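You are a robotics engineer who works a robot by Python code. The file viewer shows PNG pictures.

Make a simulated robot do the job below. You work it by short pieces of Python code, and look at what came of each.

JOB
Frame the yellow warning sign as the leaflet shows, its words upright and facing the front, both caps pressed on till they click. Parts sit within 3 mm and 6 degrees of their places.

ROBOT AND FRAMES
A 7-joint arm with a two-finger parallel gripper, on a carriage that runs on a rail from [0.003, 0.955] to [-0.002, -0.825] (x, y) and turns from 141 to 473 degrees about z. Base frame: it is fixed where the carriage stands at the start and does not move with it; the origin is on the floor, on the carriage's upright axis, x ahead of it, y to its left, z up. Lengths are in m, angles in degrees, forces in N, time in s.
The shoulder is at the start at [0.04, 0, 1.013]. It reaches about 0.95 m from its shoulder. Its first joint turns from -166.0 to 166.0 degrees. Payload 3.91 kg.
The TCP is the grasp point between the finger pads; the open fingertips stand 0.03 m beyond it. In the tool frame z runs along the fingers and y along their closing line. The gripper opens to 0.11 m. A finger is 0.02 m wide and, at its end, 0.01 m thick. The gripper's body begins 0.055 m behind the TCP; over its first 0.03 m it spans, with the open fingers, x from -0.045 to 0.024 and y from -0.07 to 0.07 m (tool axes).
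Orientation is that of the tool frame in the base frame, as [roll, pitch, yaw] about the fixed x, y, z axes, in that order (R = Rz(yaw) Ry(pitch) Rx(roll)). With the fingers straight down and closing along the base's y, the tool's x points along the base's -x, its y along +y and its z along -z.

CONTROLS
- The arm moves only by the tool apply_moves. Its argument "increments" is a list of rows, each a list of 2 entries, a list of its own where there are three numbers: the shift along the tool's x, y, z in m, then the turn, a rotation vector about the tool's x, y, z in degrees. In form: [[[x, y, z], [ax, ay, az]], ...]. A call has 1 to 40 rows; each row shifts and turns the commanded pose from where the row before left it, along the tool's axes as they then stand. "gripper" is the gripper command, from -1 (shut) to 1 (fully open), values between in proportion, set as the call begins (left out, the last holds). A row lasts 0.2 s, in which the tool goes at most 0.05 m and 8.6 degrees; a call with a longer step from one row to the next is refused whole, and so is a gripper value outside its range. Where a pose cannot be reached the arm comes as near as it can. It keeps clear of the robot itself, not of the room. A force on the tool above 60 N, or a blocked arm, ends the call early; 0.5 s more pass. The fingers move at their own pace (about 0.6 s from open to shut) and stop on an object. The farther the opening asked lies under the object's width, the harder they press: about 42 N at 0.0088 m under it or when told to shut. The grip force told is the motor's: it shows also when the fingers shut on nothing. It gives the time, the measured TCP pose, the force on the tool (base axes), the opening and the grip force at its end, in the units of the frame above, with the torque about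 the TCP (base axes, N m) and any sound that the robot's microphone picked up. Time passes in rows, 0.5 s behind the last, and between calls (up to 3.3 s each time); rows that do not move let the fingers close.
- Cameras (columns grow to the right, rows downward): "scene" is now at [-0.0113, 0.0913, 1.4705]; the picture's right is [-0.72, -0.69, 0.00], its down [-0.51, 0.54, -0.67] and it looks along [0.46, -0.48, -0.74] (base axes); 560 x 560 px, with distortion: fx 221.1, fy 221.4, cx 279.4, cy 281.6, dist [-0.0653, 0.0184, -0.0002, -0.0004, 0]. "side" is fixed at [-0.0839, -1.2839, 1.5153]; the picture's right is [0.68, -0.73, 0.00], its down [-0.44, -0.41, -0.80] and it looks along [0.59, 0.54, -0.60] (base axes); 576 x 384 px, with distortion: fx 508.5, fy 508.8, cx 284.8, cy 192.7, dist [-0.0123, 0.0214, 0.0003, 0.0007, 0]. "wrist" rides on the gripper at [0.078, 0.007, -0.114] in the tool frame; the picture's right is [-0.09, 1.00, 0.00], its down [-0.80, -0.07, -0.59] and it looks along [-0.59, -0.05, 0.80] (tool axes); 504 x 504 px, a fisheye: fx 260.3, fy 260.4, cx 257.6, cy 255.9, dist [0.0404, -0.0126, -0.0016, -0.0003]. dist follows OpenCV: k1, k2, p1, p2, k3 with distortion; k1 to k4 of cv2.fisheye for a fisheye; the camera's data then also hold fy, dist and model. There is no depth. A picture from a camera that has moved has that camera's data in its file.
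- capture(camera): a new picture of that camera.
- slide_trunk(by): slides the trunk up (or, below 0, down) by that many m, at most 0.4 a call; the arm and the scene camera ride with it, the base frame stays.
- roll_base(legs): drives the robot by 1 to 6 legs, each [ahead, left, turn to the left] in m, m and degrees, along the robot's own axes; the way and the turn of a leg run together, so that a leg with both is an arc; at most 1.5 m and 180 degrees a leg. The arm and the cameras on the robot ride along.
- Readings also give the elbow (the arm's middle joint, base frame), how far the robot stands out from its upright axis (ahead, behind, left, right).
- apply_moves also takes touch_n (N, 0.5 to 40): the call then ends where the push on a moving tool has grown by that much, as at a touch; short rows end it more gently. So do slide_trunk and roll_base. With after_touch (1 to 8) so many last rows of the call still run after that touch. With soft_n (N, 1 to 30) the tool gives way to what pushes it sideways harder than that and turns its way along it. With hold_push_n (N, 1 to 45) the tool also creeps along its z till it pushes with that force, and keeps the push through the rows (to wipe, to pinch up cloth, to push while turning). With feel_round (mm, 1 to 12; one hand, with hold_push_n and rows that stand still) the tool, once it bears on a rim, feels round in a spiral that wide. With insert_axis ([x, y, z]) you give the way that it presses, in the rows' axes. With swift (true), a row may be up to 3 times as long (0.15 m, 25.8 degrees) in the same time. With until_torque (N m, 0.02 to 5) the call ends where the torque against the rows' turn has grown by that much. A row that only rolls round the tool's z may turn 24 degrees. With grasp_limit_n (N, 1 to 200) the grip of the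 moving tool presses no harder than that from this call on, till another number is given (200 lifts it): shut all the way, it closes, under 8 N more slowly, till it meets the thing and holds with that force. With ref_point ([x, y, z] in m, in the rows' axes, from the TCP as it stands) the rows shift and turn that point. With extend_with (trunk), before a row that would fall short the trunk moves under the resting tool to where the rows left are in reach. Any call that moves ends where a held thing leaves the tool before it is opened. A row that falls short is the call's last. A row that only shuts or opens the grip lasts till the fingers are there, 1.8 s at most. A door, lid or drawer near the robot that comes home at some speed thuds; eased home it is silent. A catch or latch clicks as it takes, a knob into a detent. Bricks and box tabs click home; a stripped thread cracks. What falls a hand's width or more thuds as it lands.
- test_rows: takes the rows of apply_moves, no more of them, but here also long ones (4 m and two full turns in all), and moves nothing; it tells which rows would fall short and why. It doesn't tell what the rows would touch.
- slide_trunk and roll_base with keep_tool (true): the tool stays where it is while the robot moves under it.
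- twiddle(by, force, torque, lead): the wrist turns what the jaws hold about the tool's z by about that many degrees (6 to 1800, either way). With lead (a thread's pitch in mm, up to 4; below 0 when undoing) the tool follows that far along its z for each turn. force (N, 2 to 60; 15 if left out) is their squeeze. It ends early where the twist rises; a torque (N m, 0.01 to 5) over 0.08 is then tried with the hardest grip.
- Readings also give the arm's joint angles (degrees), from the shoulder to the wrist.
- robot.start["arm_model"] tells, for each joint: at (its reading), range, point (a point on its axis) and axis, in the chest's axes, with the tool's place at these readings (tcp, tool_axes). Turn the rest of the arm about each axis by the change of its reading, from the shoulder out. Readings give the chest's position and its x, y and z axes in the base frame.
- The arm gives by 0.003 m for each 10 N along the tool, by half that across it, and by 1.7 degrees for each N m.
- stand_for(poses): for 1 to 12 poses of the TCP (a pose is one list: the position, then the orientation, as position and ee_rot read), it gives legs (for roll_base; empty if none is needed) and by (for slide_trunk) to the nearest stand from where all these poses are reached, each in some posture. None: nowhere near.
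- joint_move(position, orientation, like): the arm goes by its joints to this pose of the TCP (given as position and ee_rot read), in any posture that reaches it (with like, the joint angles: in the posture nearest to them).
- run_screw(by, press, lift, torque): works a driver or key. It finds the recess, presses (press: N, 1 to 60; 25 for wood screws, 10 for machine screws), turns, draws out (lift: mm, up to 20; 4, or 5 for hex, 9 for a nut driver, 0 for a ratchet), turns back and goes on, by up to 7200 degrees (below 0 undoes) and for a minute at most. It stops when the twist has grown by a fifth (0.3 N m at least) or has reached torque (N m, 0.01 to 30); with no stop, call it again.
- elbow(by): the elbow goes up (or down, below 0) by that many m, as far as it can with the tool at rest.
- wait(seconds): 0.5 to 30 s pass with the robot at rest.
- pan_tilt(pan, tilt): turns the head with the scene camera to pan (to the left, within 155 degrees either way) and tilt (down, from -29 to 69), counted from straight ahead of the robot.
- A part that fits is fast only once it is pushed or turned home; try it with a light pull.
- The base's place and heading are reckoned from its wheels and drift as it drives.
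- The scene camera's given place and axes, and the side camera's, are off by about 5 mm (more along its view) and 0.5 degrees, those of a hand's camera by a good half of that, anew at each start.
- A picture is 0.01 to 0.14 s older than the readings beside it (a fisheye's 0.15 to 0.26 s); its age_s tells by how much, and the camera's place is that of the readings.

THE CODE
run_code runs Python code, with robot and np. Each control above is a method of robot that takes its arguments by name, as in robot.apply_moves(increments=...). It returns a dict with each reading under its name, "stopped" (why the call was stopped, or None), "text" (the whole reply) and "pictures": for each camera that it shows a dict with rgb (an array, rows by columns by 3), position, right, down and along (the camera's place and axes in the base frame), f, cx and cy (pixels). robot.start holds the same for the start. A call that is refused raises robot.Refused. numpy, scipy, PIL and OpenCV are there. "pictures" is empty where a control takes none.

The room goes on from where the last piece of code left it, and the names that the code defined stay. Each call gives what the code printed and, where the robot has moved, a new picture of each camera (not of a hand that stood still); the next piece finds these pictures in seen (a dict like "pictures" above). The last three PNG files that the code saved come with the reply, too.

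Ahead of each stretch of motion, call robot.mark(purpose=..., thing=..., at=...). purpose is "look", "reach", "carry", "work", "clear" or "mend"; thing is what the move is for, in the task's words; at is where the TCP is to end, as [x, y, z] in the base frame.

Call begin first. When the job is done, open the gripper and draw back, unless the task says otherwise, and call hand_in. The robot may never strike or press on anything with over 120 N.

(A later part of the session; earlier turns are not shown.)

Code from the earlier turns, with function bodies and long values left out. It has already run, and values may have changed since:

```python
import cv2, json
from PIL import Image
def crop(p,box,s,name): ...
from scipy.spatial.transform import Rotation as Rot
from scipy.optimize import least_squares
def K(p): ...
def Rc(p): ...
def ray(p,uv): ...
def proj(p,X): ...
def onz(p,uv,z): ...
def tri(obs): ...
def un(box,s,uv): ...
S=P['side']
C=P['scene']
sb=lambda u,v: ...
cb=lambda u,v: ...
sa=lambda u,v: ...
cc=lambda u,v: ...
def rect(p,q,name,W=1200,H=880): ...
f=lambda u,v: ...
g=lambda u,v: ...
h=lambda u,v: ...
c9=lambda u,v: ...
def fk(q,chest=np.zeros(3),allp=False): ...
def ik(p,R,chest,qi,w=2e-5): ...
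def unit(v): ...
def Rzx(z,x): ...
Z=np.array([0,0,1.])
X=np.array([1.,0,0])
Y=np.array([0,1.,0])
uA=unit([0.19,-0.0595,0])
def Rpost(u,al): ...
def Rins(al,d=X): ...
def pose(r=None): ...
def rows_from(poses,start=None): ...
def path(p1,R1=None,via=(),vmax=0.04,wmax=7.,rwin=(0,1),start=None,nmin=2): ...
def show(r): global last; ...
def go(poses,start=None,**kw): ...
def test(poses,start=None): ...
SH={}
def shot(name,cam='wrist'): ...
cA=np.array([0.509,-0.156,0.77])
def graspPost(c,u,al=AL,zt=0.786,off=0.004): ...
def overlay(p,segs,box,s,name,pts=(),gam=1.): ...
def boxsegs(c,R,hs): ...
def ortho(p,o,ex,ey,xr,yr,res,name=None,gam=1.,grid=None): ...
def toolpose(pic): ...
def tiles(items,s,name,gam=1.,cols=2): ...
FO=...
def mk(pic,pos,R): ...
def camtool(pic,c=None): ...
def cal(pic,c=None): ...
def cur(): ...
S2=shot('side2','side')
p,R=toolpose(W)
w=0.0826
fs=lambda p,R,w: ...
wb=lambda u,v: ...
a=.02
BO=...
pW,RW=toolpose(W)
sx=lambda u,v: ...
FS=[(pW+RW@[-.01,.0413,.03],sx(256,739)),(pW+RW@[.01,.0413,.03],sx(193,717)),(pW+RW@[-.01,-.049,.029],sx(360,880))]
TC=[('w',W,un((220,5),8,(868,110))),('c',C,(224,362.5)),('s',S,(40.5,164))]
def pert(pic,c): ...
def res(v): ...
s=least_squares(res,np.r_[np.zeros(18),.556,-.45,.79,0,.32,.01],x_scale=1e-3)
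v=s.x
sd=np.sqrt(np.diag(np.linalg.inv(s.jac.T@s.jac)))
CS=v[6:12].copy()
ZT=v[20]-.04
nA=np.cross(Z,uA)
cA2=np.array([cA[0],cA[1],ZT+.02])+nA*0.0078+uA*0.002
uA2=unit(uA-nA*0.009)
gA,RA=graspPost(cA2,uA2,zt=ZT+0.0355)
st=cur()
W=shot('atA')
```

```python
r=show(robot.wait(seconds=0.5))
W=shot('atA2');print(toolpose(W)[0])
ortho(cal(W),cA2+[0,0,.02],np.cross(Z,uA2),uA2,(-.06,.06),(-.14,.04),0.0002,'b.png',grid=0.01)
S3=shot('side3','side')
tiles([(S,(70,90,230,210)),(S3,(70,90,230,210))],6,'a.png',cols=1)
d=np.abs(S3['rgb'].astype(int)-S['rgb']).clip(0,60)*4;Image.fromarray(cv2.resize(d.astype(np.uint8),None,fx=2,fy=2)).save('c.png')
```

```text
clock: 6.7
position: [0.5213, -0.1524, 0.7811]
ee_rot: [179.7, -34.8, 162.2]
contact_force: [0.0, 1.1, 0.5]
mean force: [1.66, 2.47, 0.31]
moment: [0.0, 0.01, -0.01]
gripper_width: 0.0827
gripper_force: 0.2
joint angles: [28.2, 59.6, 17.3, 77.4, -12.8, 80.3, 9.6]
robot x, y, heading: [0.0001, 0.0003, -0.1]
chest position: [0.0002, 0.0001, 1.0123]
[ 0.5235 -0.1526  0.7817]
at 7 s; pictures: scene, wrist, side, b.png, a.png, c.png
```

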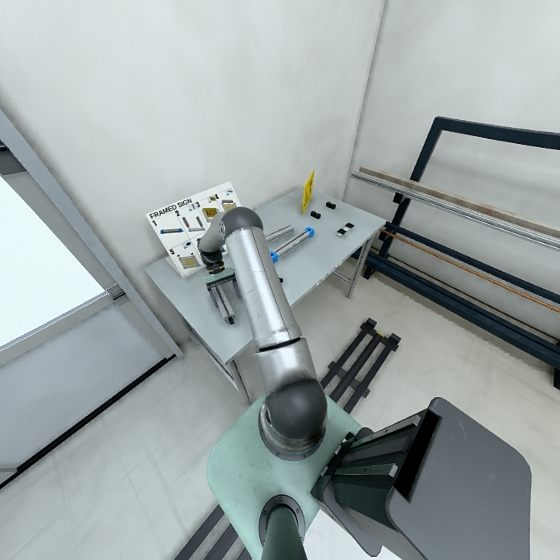

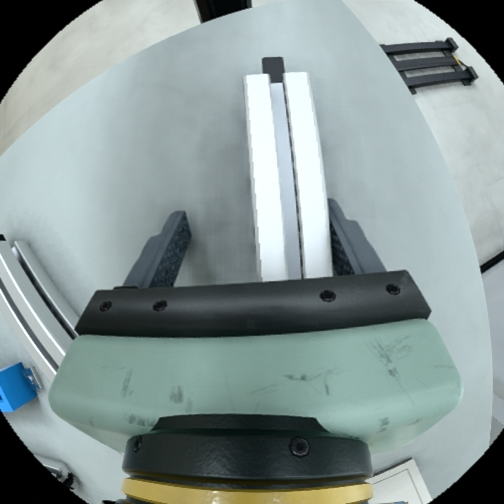

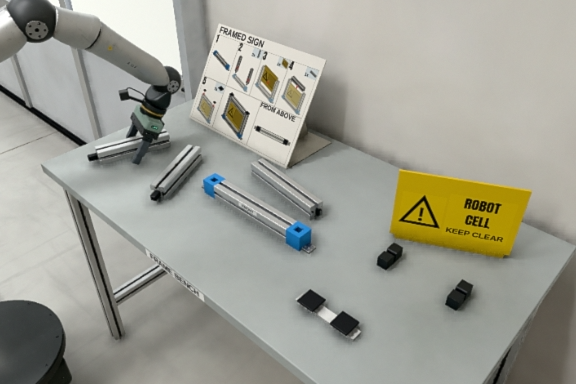

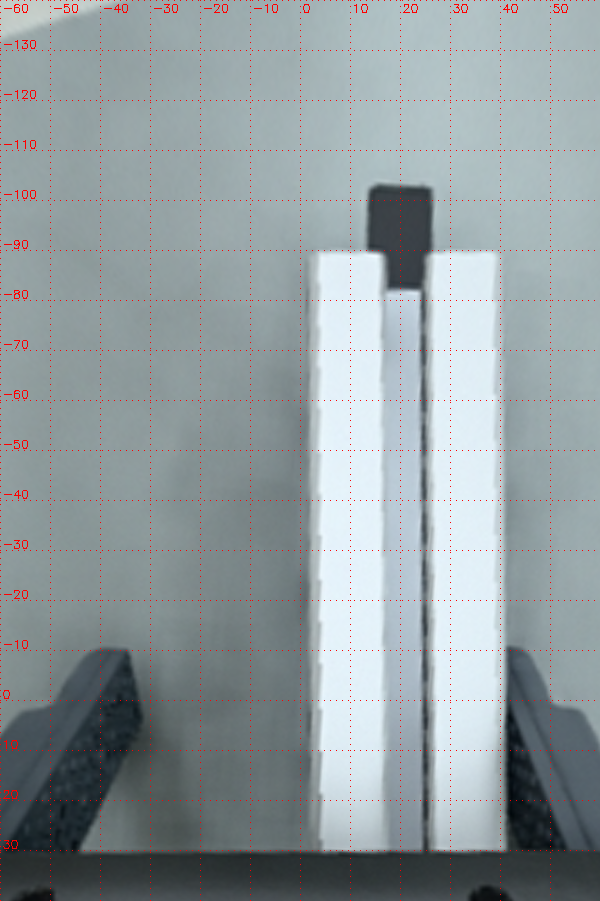

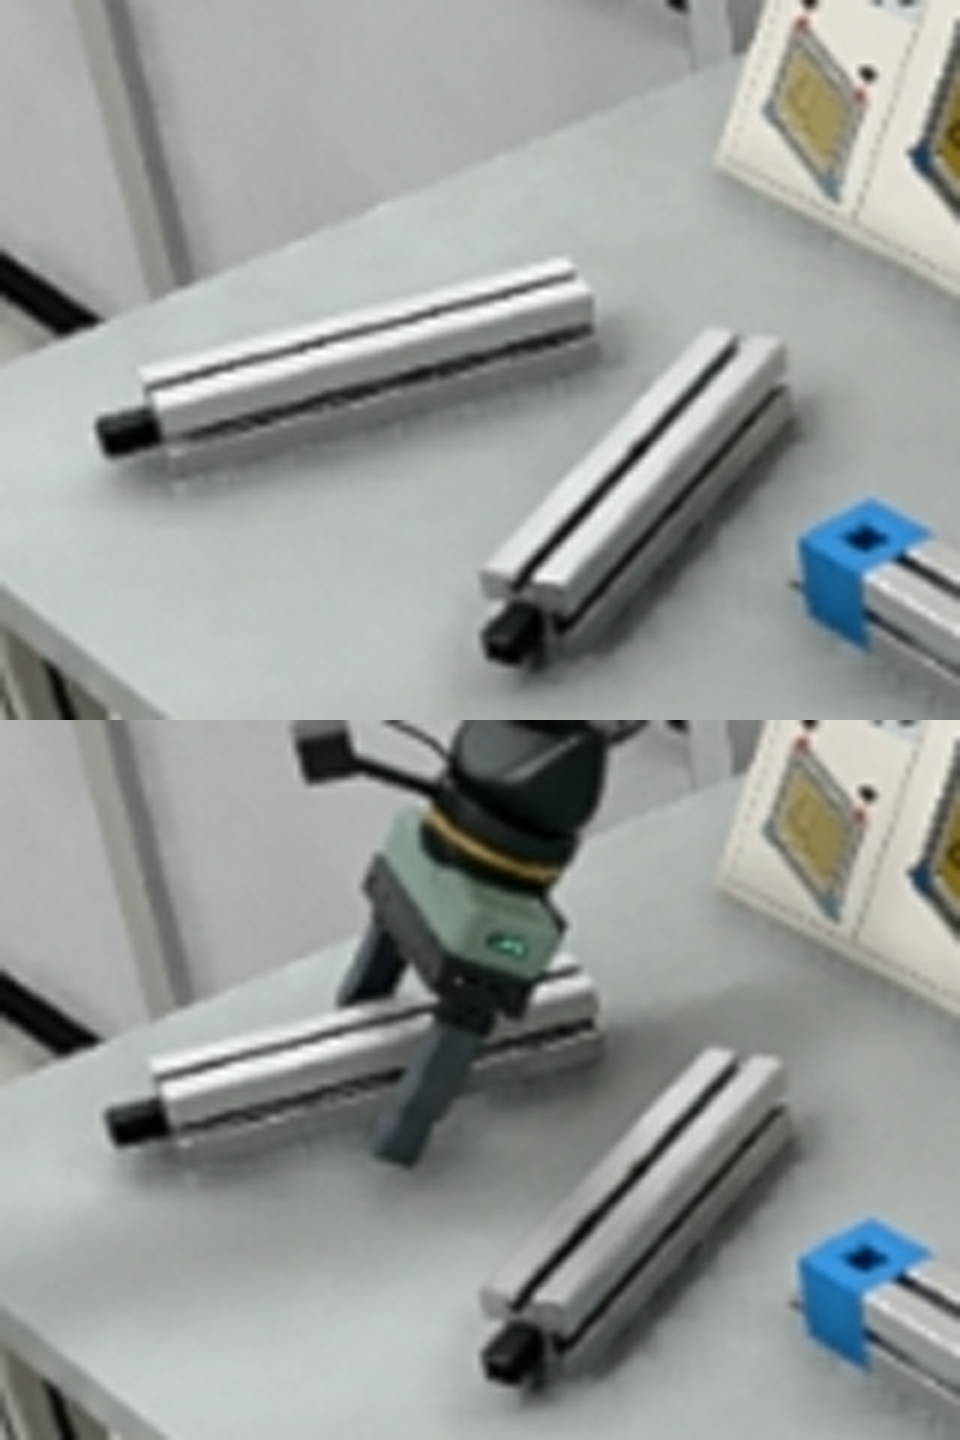

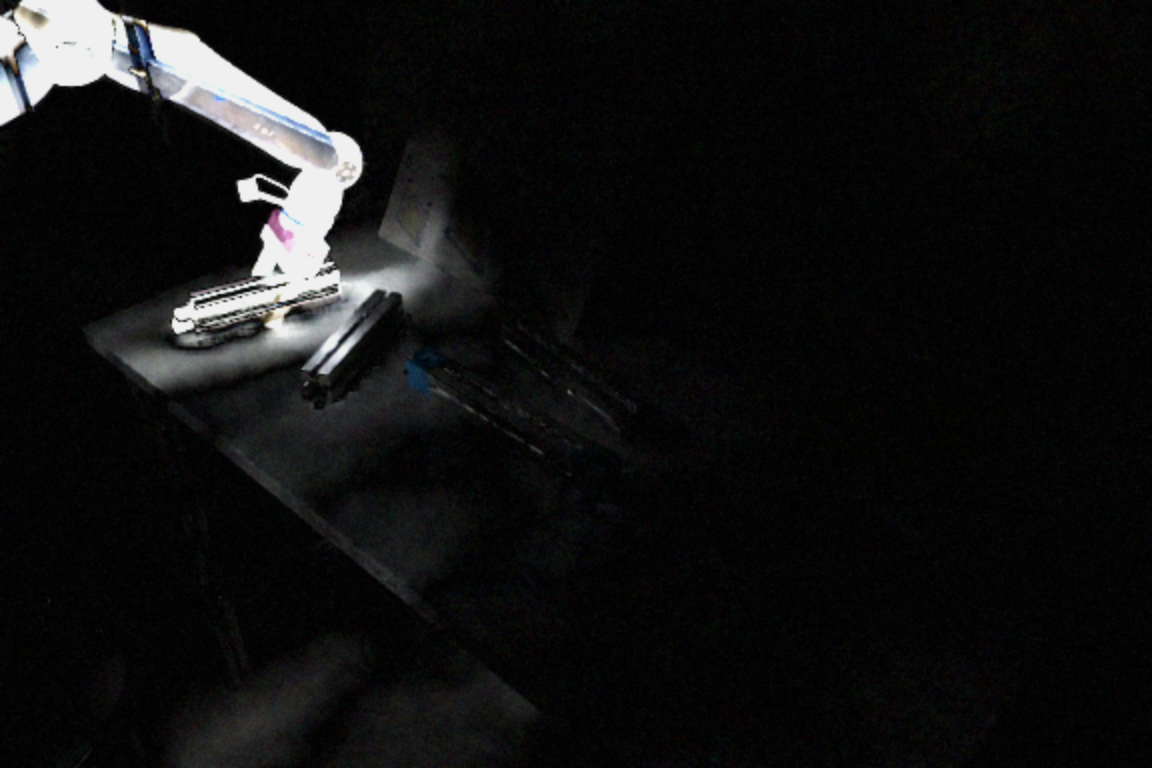

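```python
nA=np.cross(Z,uA2)
cA3=cA2+nA*0.0212+uA2*0.0103;uA3=unit(uA2+nA*0.003)
gA,RA=graspPost(cA3,uA3,zt=ZT+0.0355)
st=toolpose(W)
robot.mark(purpose='reach',thing='first post',at=gA.tolist())
r=go(path(gA,RA,vmax=0.02,start=st),start=st)
r=show(robot.apply_moves(increments=[[[0,0,0],[0,0,0]]],gripper=-1))
W=shot('gripA');print(gA,toolpose(W)[0]);crop(W,(0,0,504,504),2,'a.png')
ortho(cal(W),cA3+[0,0,.02],np.cross(Z,uA3),uA3,(-.06,.06),(-.14,.04),0.0002,'b.png',grid=0.01)
```

```text
clock: 7.4
position: [0.5319, -0.1337, 0.7827]
ee_rot: [-179.7, -35.1, 162.4]
contact_force: [-0.2, -0.1, -0.7]
moment: [0.01, 0.01, 0.0]
gripper_width: 0.0826
gripper_force: 0.1
joint angles: [25.9, 60.5, 17.4, 75.6, -12.5, 81.4, 11.1]
joints allow a turn about the tool's z of: [210.0, -210.0]
robot x, y, heading: [0.0001, 0.0003, -0.1]
chest position: [0.0002, 0.0, 1.0124]
clock: 8.7
position: [0.532, -0.1336, 0.7826]
ee_rot: [-179.8, -35.1, 162.4]
contact_force: [-0.7, -0.1, -0.3]
mean force: [-0.03, -0.09, 0.23]
moment: [0.04, -0.04, -0.01]
gripper_width: 0.0398
gripper_force: 41.8
joint angles: [26.0, 60.5, 17.5, 75.6, -12.4, 81.3, 11.1]
joints allow a turn about the tool's z of: [210.0, -210.0]
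robot x, y, heading: [0.0002, 0.0003, -0.1]
chest position: [0.0003, 0.0001, 1.0124]
[ 0.5361 -0.1342  0.7804] [ 0.5333 -0.1336  0.7827]
at 9 s; pictures: scene, wrist, side, a.png, b.png
```

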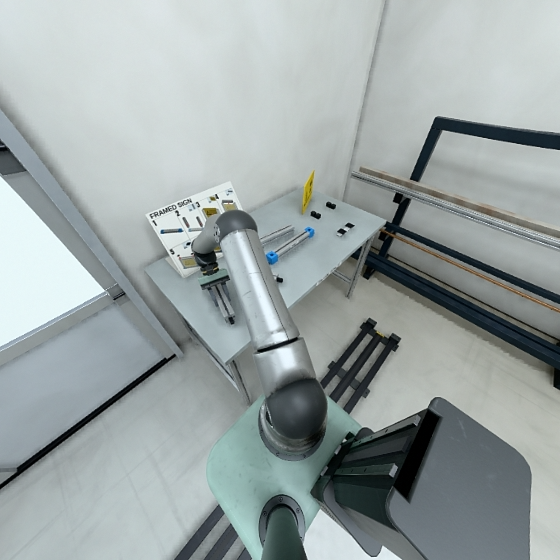

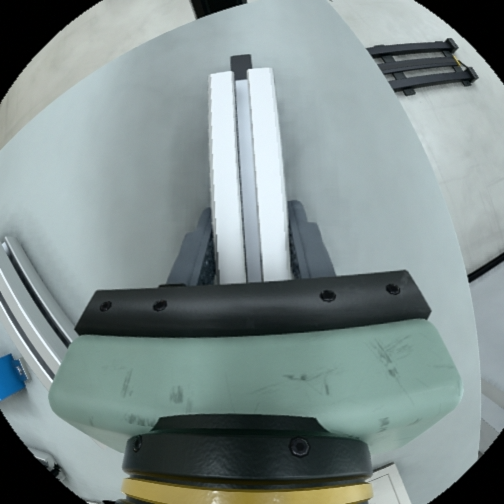

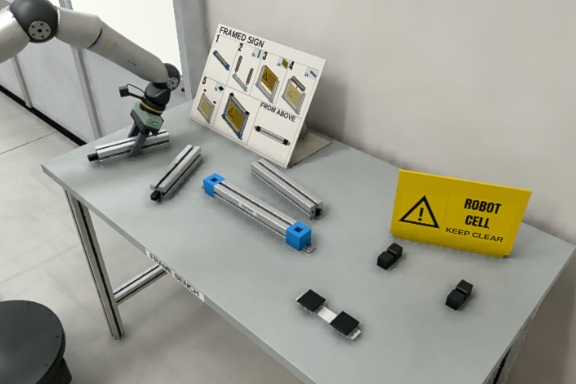

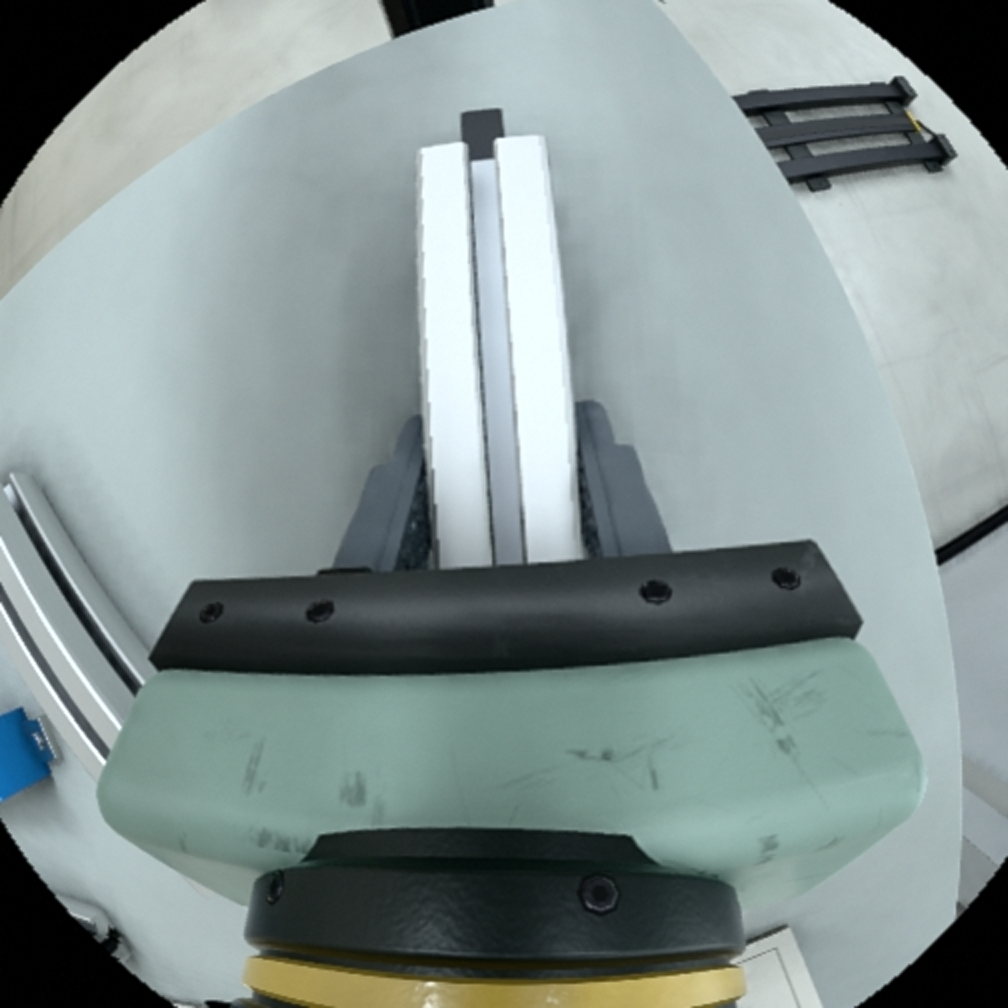

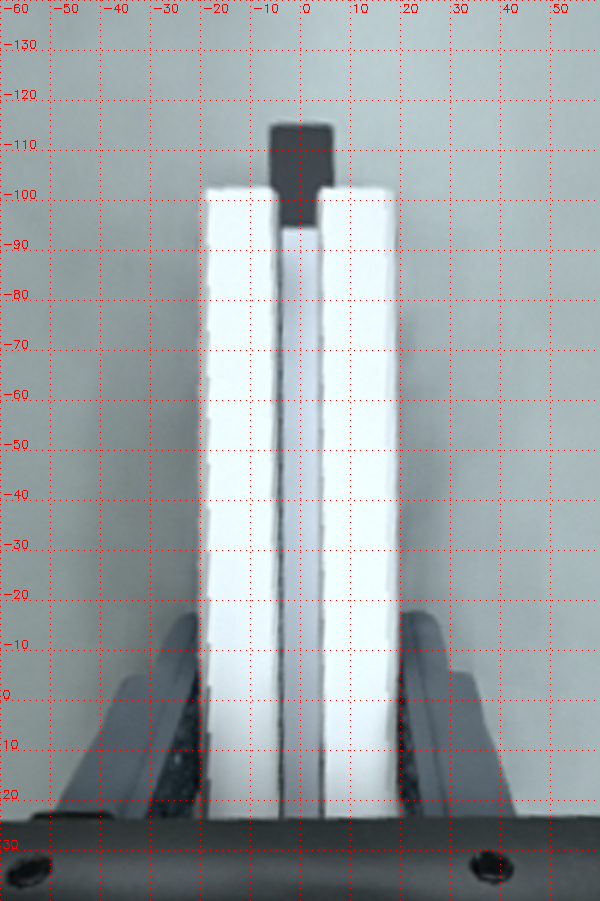

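```python
def held(pic,o,Rw):
    p,R=toolpose(pic);return R.T@(o-p),R.T@Rw
def toolfor(H,o,Rw):
    R=Rw@H[1].T;return o-R@H[0],R
# post frame: z along post to its top, x = the face that was down on the bench
def postframe(u): return np.c_[-Z,np.cross(u,-Z),u]
HA=held(W,cA3-uA3*0.1025,postframe(uA3));print(HA)
hL=np.array([0.5583,-0.4435,ZT+.04]);hR=hL+[-0.0005,-.28,0]
def postsegs(o,R): return boxsegs(o+R@[0,0,.1],R,[.02,.02,.1])+boxsegs(o+R@[0,0,-.0125],R,[.007,.007,.0125])
def lowest(pp,H,fn): return np.round([min(min(a[2],b[2]) for a,b in fn(p+R@H[0],R@H[1])) for p,R in pp],3)
p1,R1=toolfor(HA,hR+[0,0.63,0.075],np.eye(3))
st=pose()
pp=path(p1,R1,via=[st[0]+[0,0,0.12]],rwin=(0.08,1),wmax=8)
print(p1,lowest(pp,HA,postsegs));test(pp)
robot.mark(purpose='carry',thing='first post',at=toolfor(HA,hR,np.eye(3))[0].tolist())
r=go(pp)
W=shot('liftA')
tiles([(SH['gripA'],(190,40,310,160)),(W,(190,40,310,160))],5,'a.png')
```

```text
(array([0.0769, 0.0006, 0.0757]), array([[-0.5739, -0.0014, -0.8189],
       [ 0.0018,  1.    , -0.0029],
       [ 0.8189, -0.0031, -0.5739]]))
[ 0.5399 -0.0938  0.9663] [0.752 0.774 0.787 0.789 0.789 0.789 0.786 0.785 0.785 0.788 0.793 0.802 0.815 0.828 0.835]
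15 every row is in reach
clock: 12.2
position: [0.5418, -0.0933, 0.9654]
ee_rot: [-179.3, 55.1, -179.8]
contact_force: [0.6, 0.7, -2.9]
moment: [0.0, 0.05, 0.03]
gripper_width: 0.0398
gripper_force: 42.0
joint angles: [45.1, 16.6, 32.5, 135.3, -14.2, -23.4, -2.2]
joints allow a turn about the tool's z of: [310.0, -290.0]
robot x, y, heading: [0.0001, 0.0003, -0.1]
chest position: [0.0005, 0.0001, 1.0124]
at 12 s; pictures: scene, wrist, side, a.png
```

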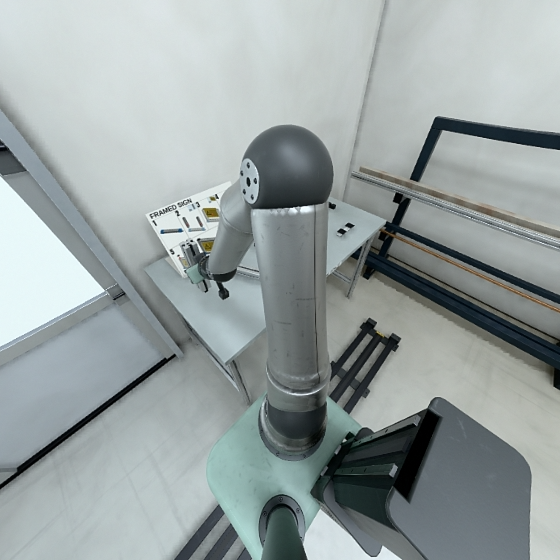

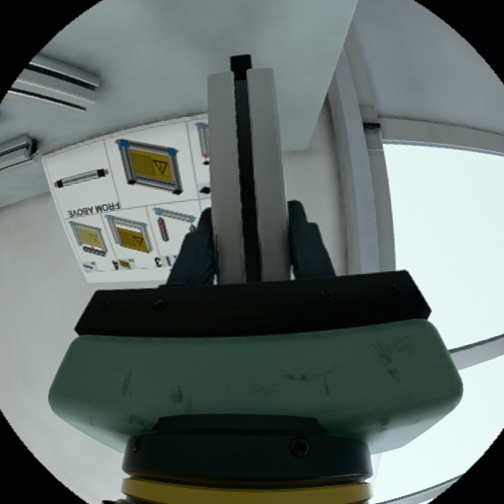

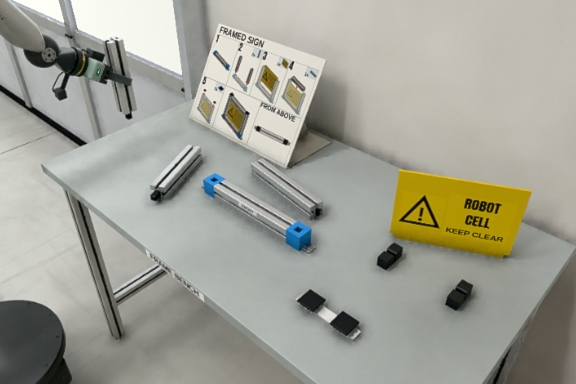

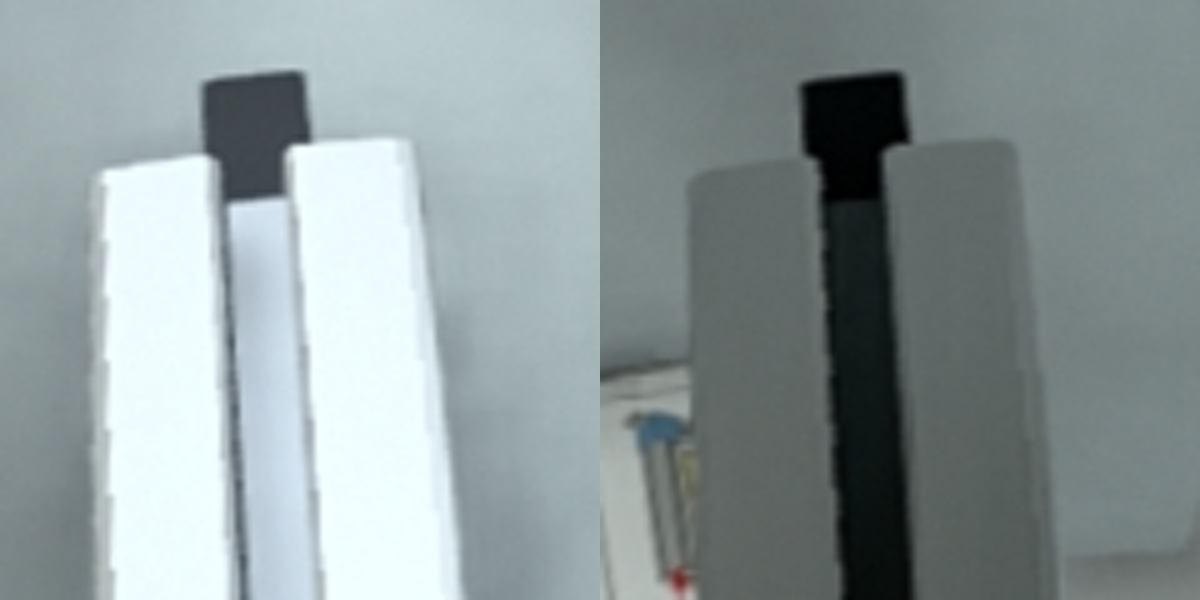

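```python
S4=shot('side4','side');P4=pose()
TL=np.array([0.907,-0.090,1.012]);BL=np.array([0.758,-0.088,0.748])
ortho(cal(W),TL,-Y,unit(BL-TL),(-.01,.43),(-.01,.32),0.0004,'b.png',gam=0.8)
r=show(robot.roll_base(legs=[[0,-0.64,0]]))
W=shot('overR');S5=shot('side5','side');C5=shot('scene5','scene');P5=pose()
print(toolpose(W)[0])
crop(W,(0,0,504,300),2.5,'a.png')
```

```text
clock: 15.7
position: [0.5381, -0.7467, 0.9635]
ee_rot: [-179.4, 55.0, 179.9]
contact_force: [1.0, -0.5, -2.7]
moment: [-0.03, 0.04, 0.0]
gripper_width: 0.0398
gripper_force: 42.3
joint angles: [45.1, 16.6, 32.5, 135.2, -14.2, -23.3, -2.2]
robot x, y, heading: [-0.0019, -0.6474, -0.2]
chest position: [-0.0018, -0.6495, 1.0136]
[ 0.5397 -0.7462  0.9637]
at 16 s; pictures: scene, wrist, side, b.png, a.png
```

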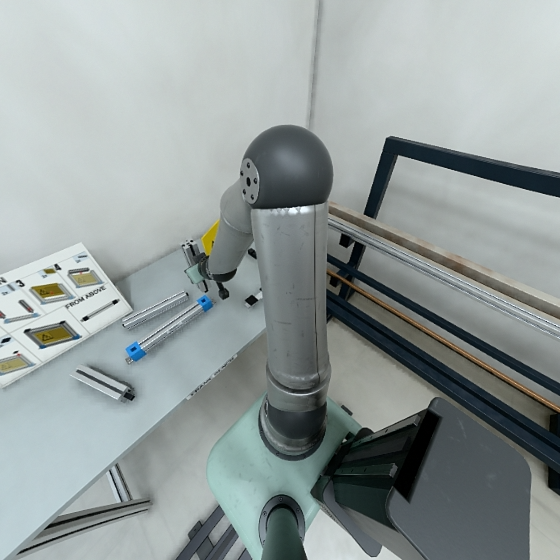

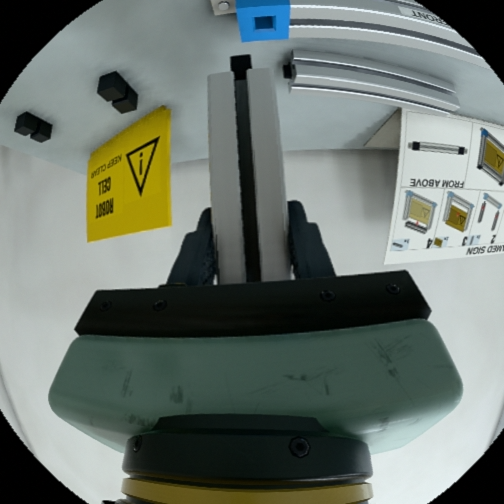

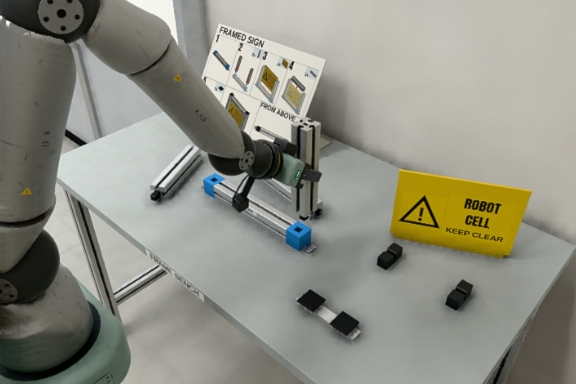

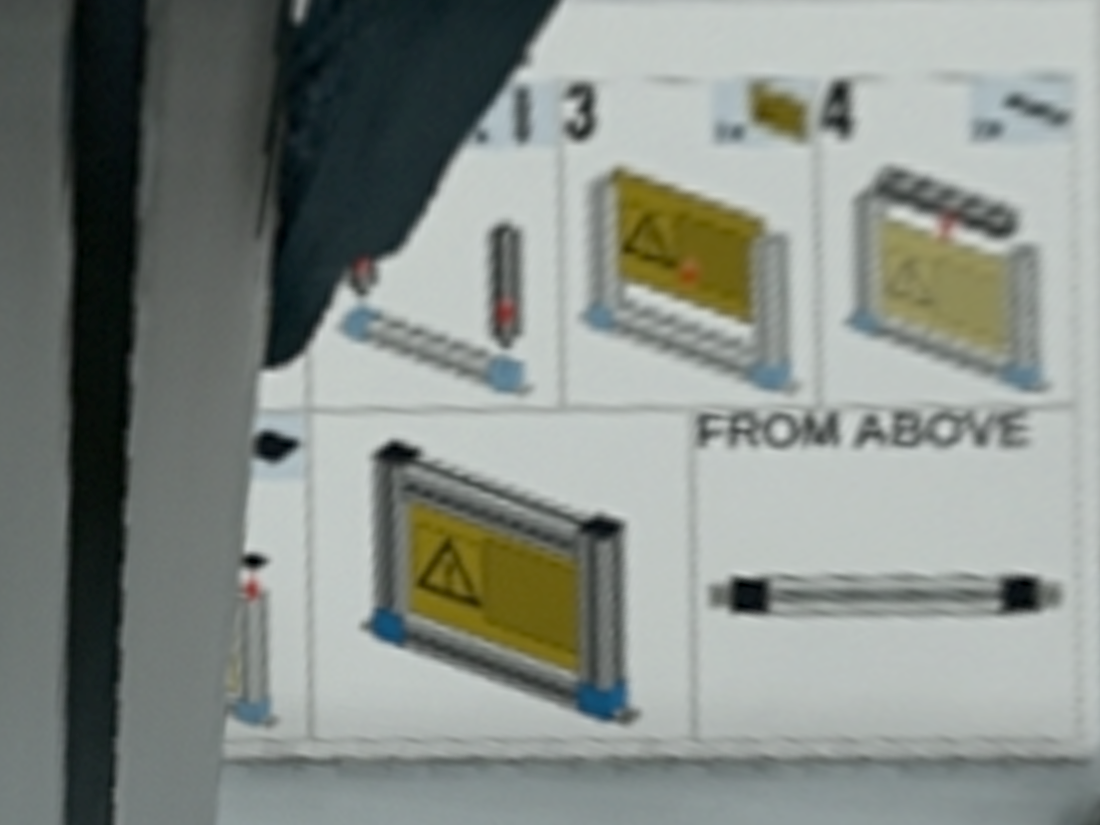

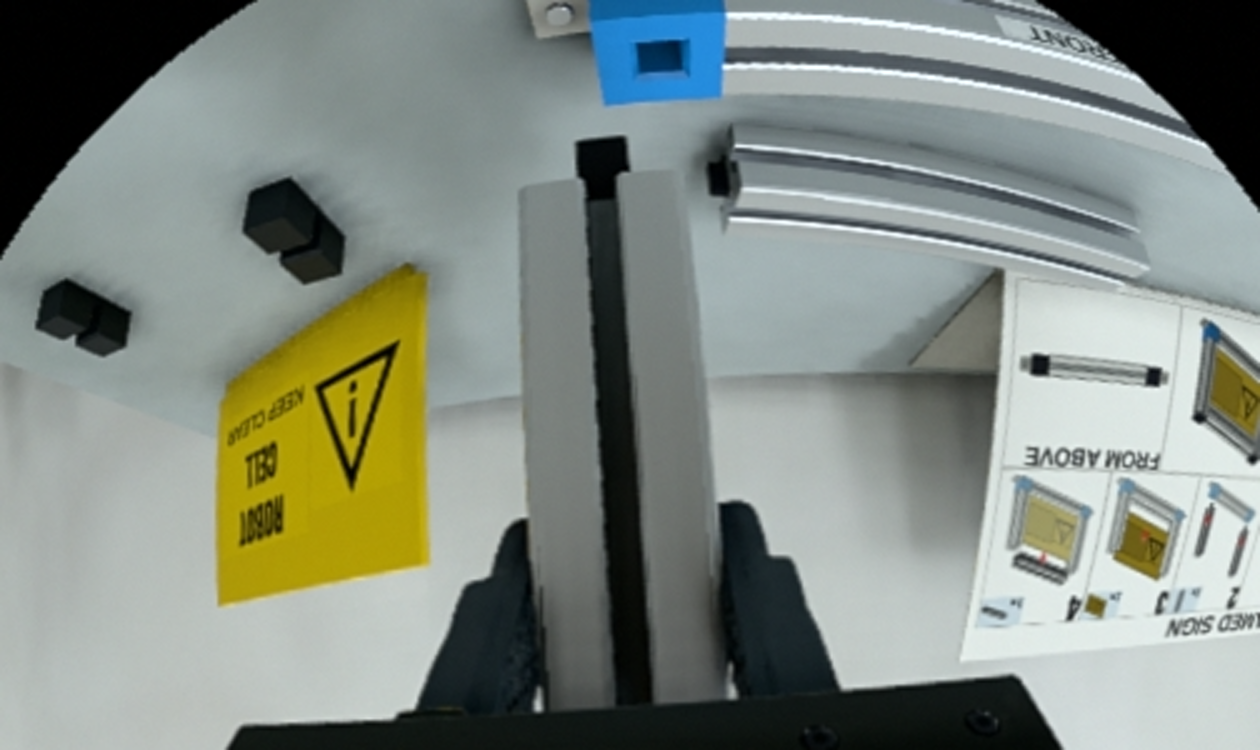

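```python
W=shot('overR');print(toolpose(W)[0],Rot.from_matrix(toolpose(W)[1]).as_euler('xyz',degrees=True))
p,R=toolpose(W);o=p+R@HA[0];Rp=R@HA[1];print(o,Rot.from_matrix(Rp).as_rotvec(degrees=True))
ortho(cal(W),hR,Y,X,(-.04,.2),(-.04,.04),0.0002,'a.png',grid=0.01)
S5=shot('side5','side')
overlay(pert(S5,CS),postsegs(o,Rp)+boxsegs(hR-[0,0,.02],np.eye(3),[.02]*3),(265,105,345,255),8,'b.png')
overlay(cal(W),postsegs(o,Rp)+boxsegs(hR-[0,0,.02],np.eye(3),[.02]*3),(190,0,310,120),8,'c.png')
```

```text
[ 0.5397 -0.7462  0.9637] [-179.3898   55.0596  179.8654]
[ 0.5577 -0.7465  0.8572] [-0.1817 -0.0833 -0.5329]
at 16 s; pictures: a.png, b.png, c.png
```

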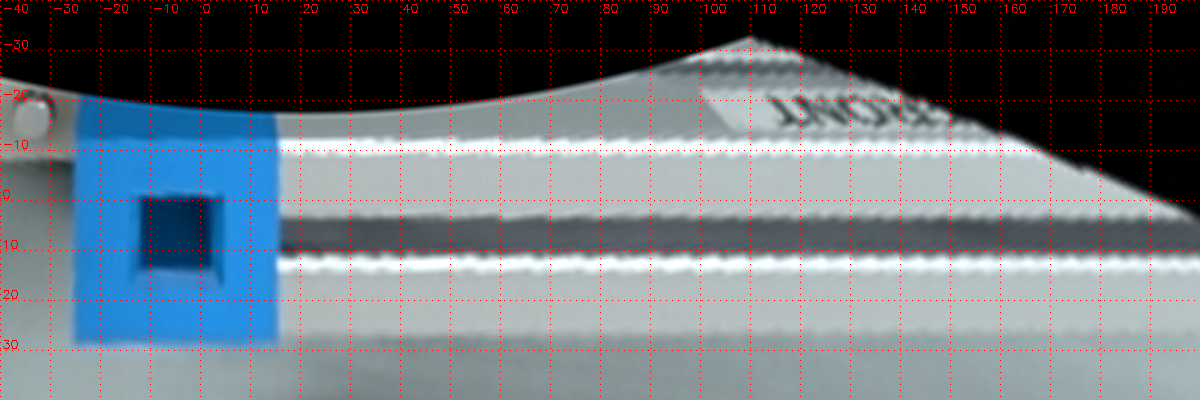

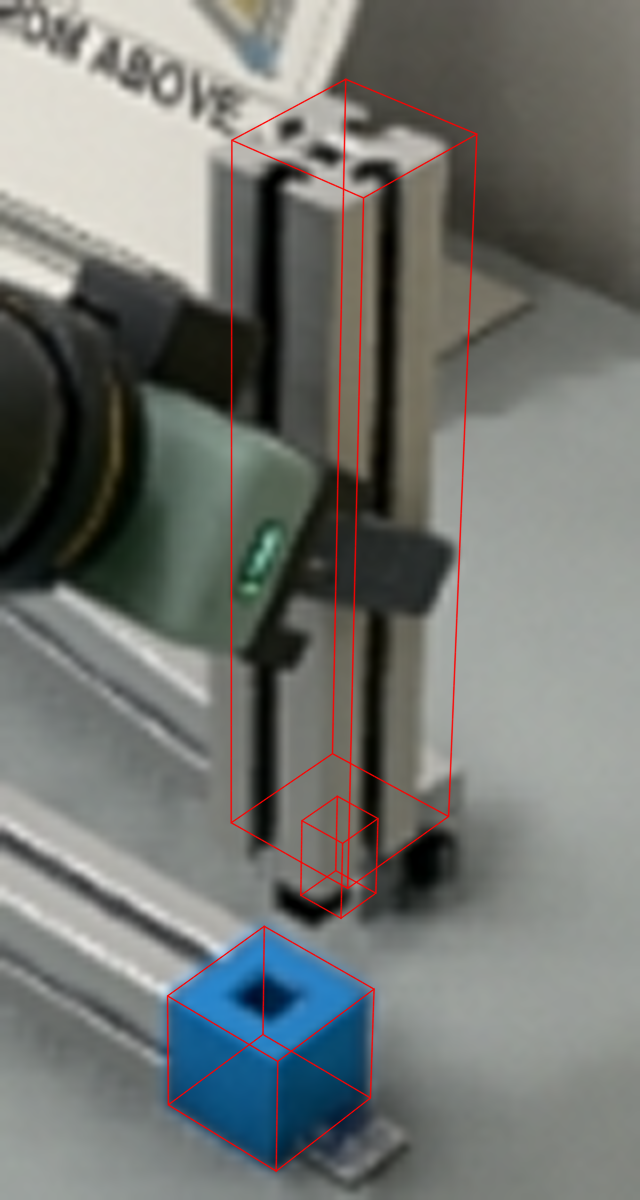

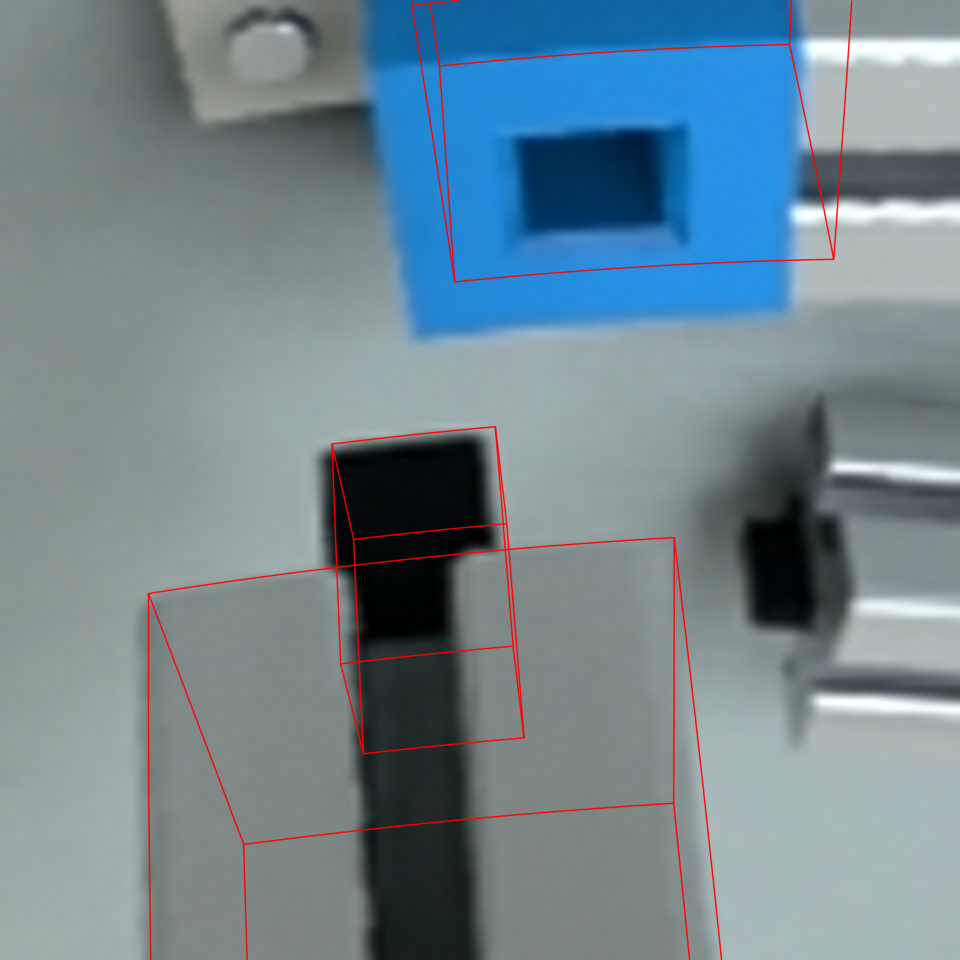

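```python
HA=(HA[0]+np.array([0,-0.0008,0]),HA[1])
hR2=hR+[0.0052,-0.0047,0.003]
p1,R1=toolfor(HA,hR2+[0,0,0.024+0.007],np.eye(3))
st=toolpose(W)
r=go(path(p1,R1,via=[p1+[0,0,.02]],vmax=0.02,start=st),start=st)
W=shot('overR2');S6=shot('side6','side')
p,R=toolpose(W);o=p+R@HA[0];Rp=R@HA[1];print(p1,p,o,Rot.from_matrix(Rp).as_rotvec(degrees=True))
ortho(cal(W),hR2,Y,X,(-.04,.2),(-.04,.04),0.0002,'a.png',grid=0.01)
D=hR2-hR
overlay(pert(S6,CS),postsegs(o-D,Rp)+boxsegs(hR-[0,0,.02],np.eye(3),[.02]*3),(265,105,345,255),8,'b.png')
overlay(cal(W),postsegs(o,Rp)+boxsegs(hR2-[0,0,.02],np.eye(3),[.02]*3),(190,0,310,120),8,'c.png')
```

```text
clock: 16.8
position: [0.5443, -0.7263, 0.925]
ee_rot: [-179.3, 54.9, -179.5]
contact_force: [0.5, 0.2, -3.2]
moment: [-0.04, 0.06, -0.01]
gripper_width: 0.0398
gripper_force: 42.0
joint angles: [37.5, 22.5, 27.8, 136.0, -6.8, -29.8, -9.6]
joints allow a turn about the tool's z of: [300.0, -290.0]
robot x, y, heading: [-0.0019, -0.6472, -0.2]
chest position: [-0.0018, -0.6492, 1.0137]
[ 0.5451 -0.7277  0.9253] [ 0.5446 -0.7278  0.9255] [ 0.5623 -0.7287  0.819 ] [-0.1794  0.0455 -0.0141]
at 17 s; pictures: scene, wrist, side, a.png, b.png, c.png
```

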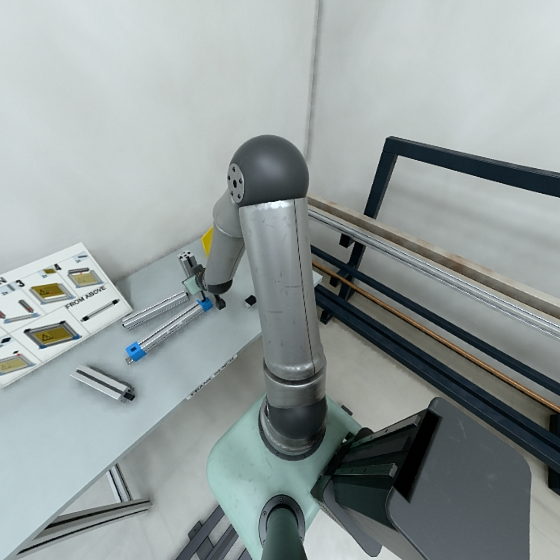

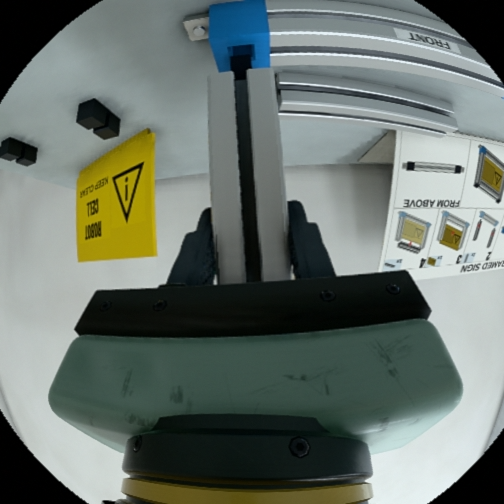

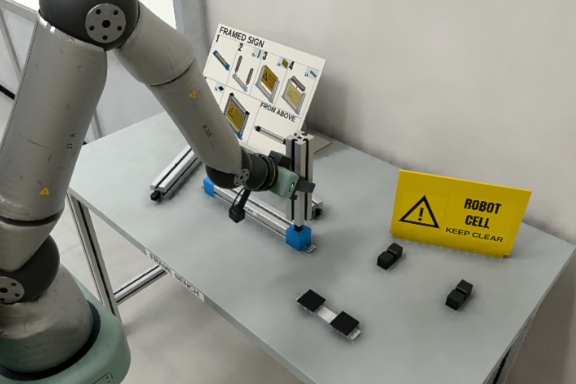

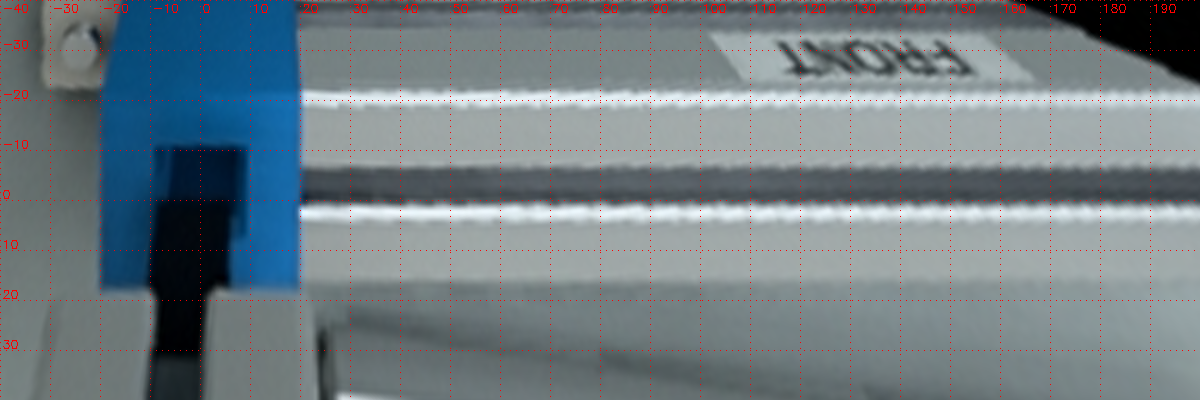

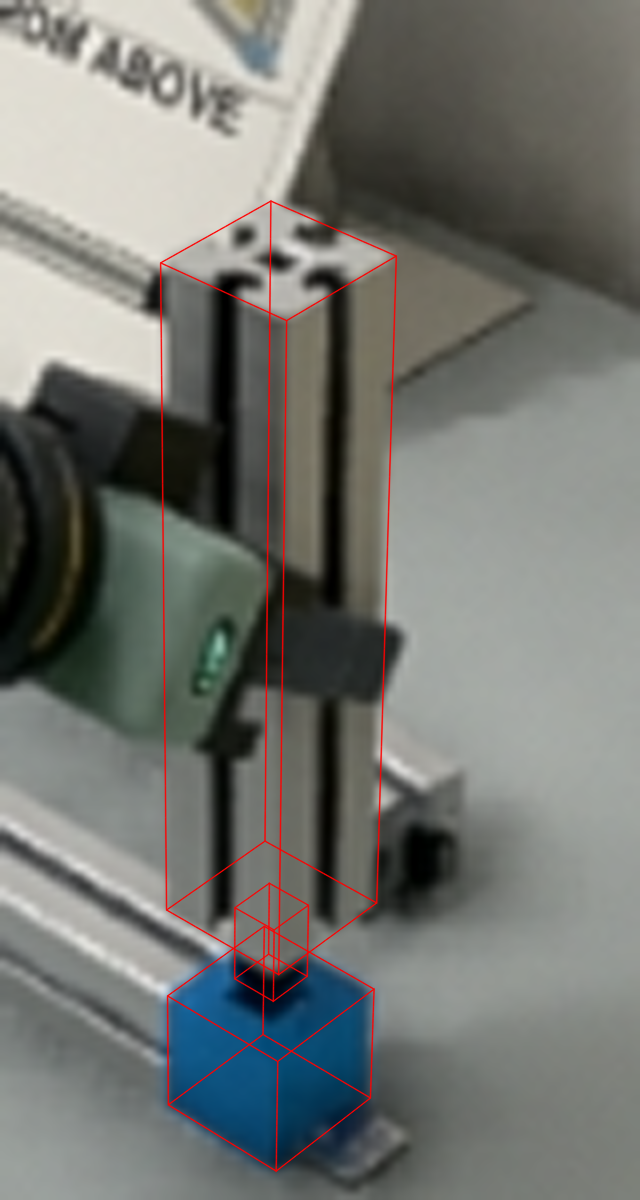

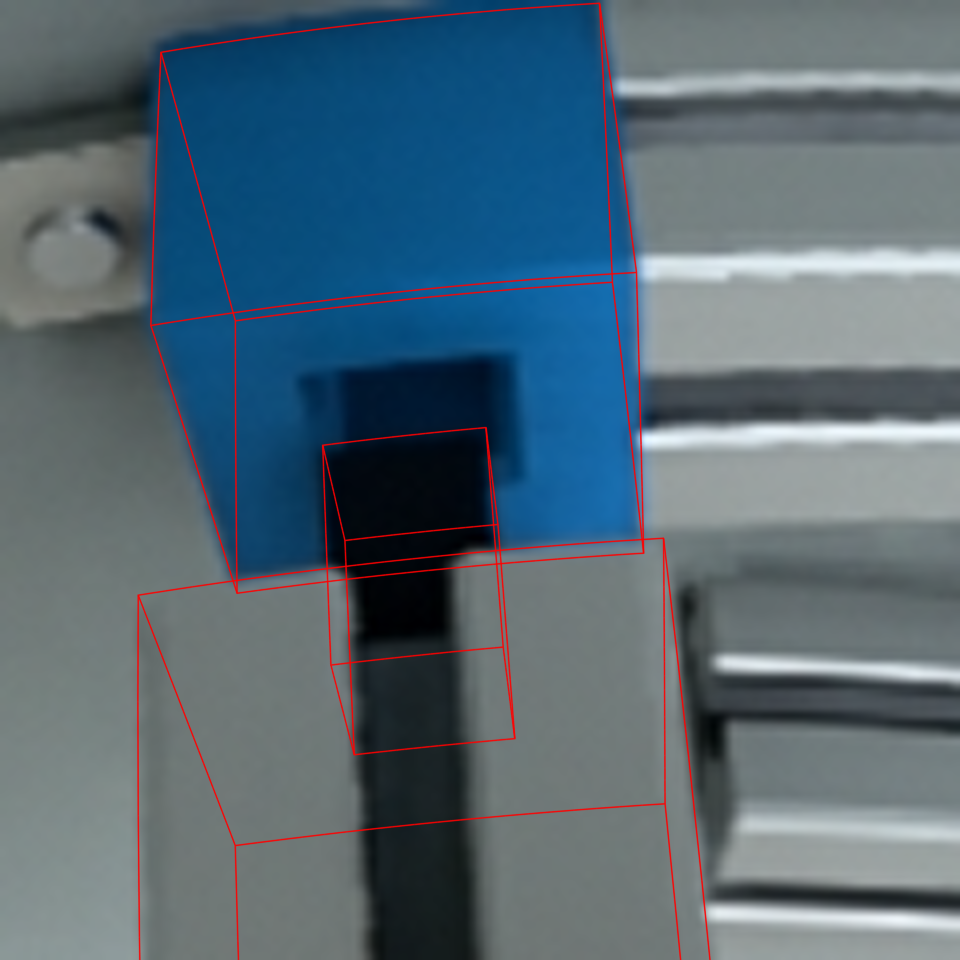

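```python
def state(H,r=None):
    p,R=pose(r);print('  held at',p+R@H[0],'tilt',Rot.from_matrix(R@H[1]).as_rotvec(degrees=True))
st=toolpose(W)
d=np.array([0.0009,0.0005,0])
pp=[(st[0]+d+[0,0,-z],st[1]) for z in np.arange(0.004,0.0401,0.004)]
robot.mark(purpose='carry',thing='first post',at=(st[0]+d-[0,0,.033]).tolist())
r=go(pp,start=st,touch_n=8);state(HA)
W=shot('inR');crop(W,(190,0,310,120),8,'c.png')
```

```text
clock: 19.2
position: [0.5442, -0.7263, 0.8929]
ee_rot: [-179.8, 55.2, -179.9]
contact_force: [0.8, 0.2, -3.1]
moment: [-0.02, -0.03, -0.02]
gripper_width: 0.0398
gripper_force: 41.8
joint angles: [35.5, 27.8, 25.7, 136.2, -6.0, -35.3, -12.1]
joints allow a turn about the tool's z of: [300.0, -290.0]
robot x, y, heading: [-0.0019, -0.6472, -0.2]
chest position: [-0.0018, -0.6491, 1.0135]
stopped in row 10: the force on the tool changed by as much as was asked; the commanded pose now lies on the row's line, as far along as the tool got
  held at [ 0.5625 -0.7267  0.7865] tilt [ 0.0538 -0.2236  0.0379]
at 19 s; pictures: scene, wrist, side, c.png
```

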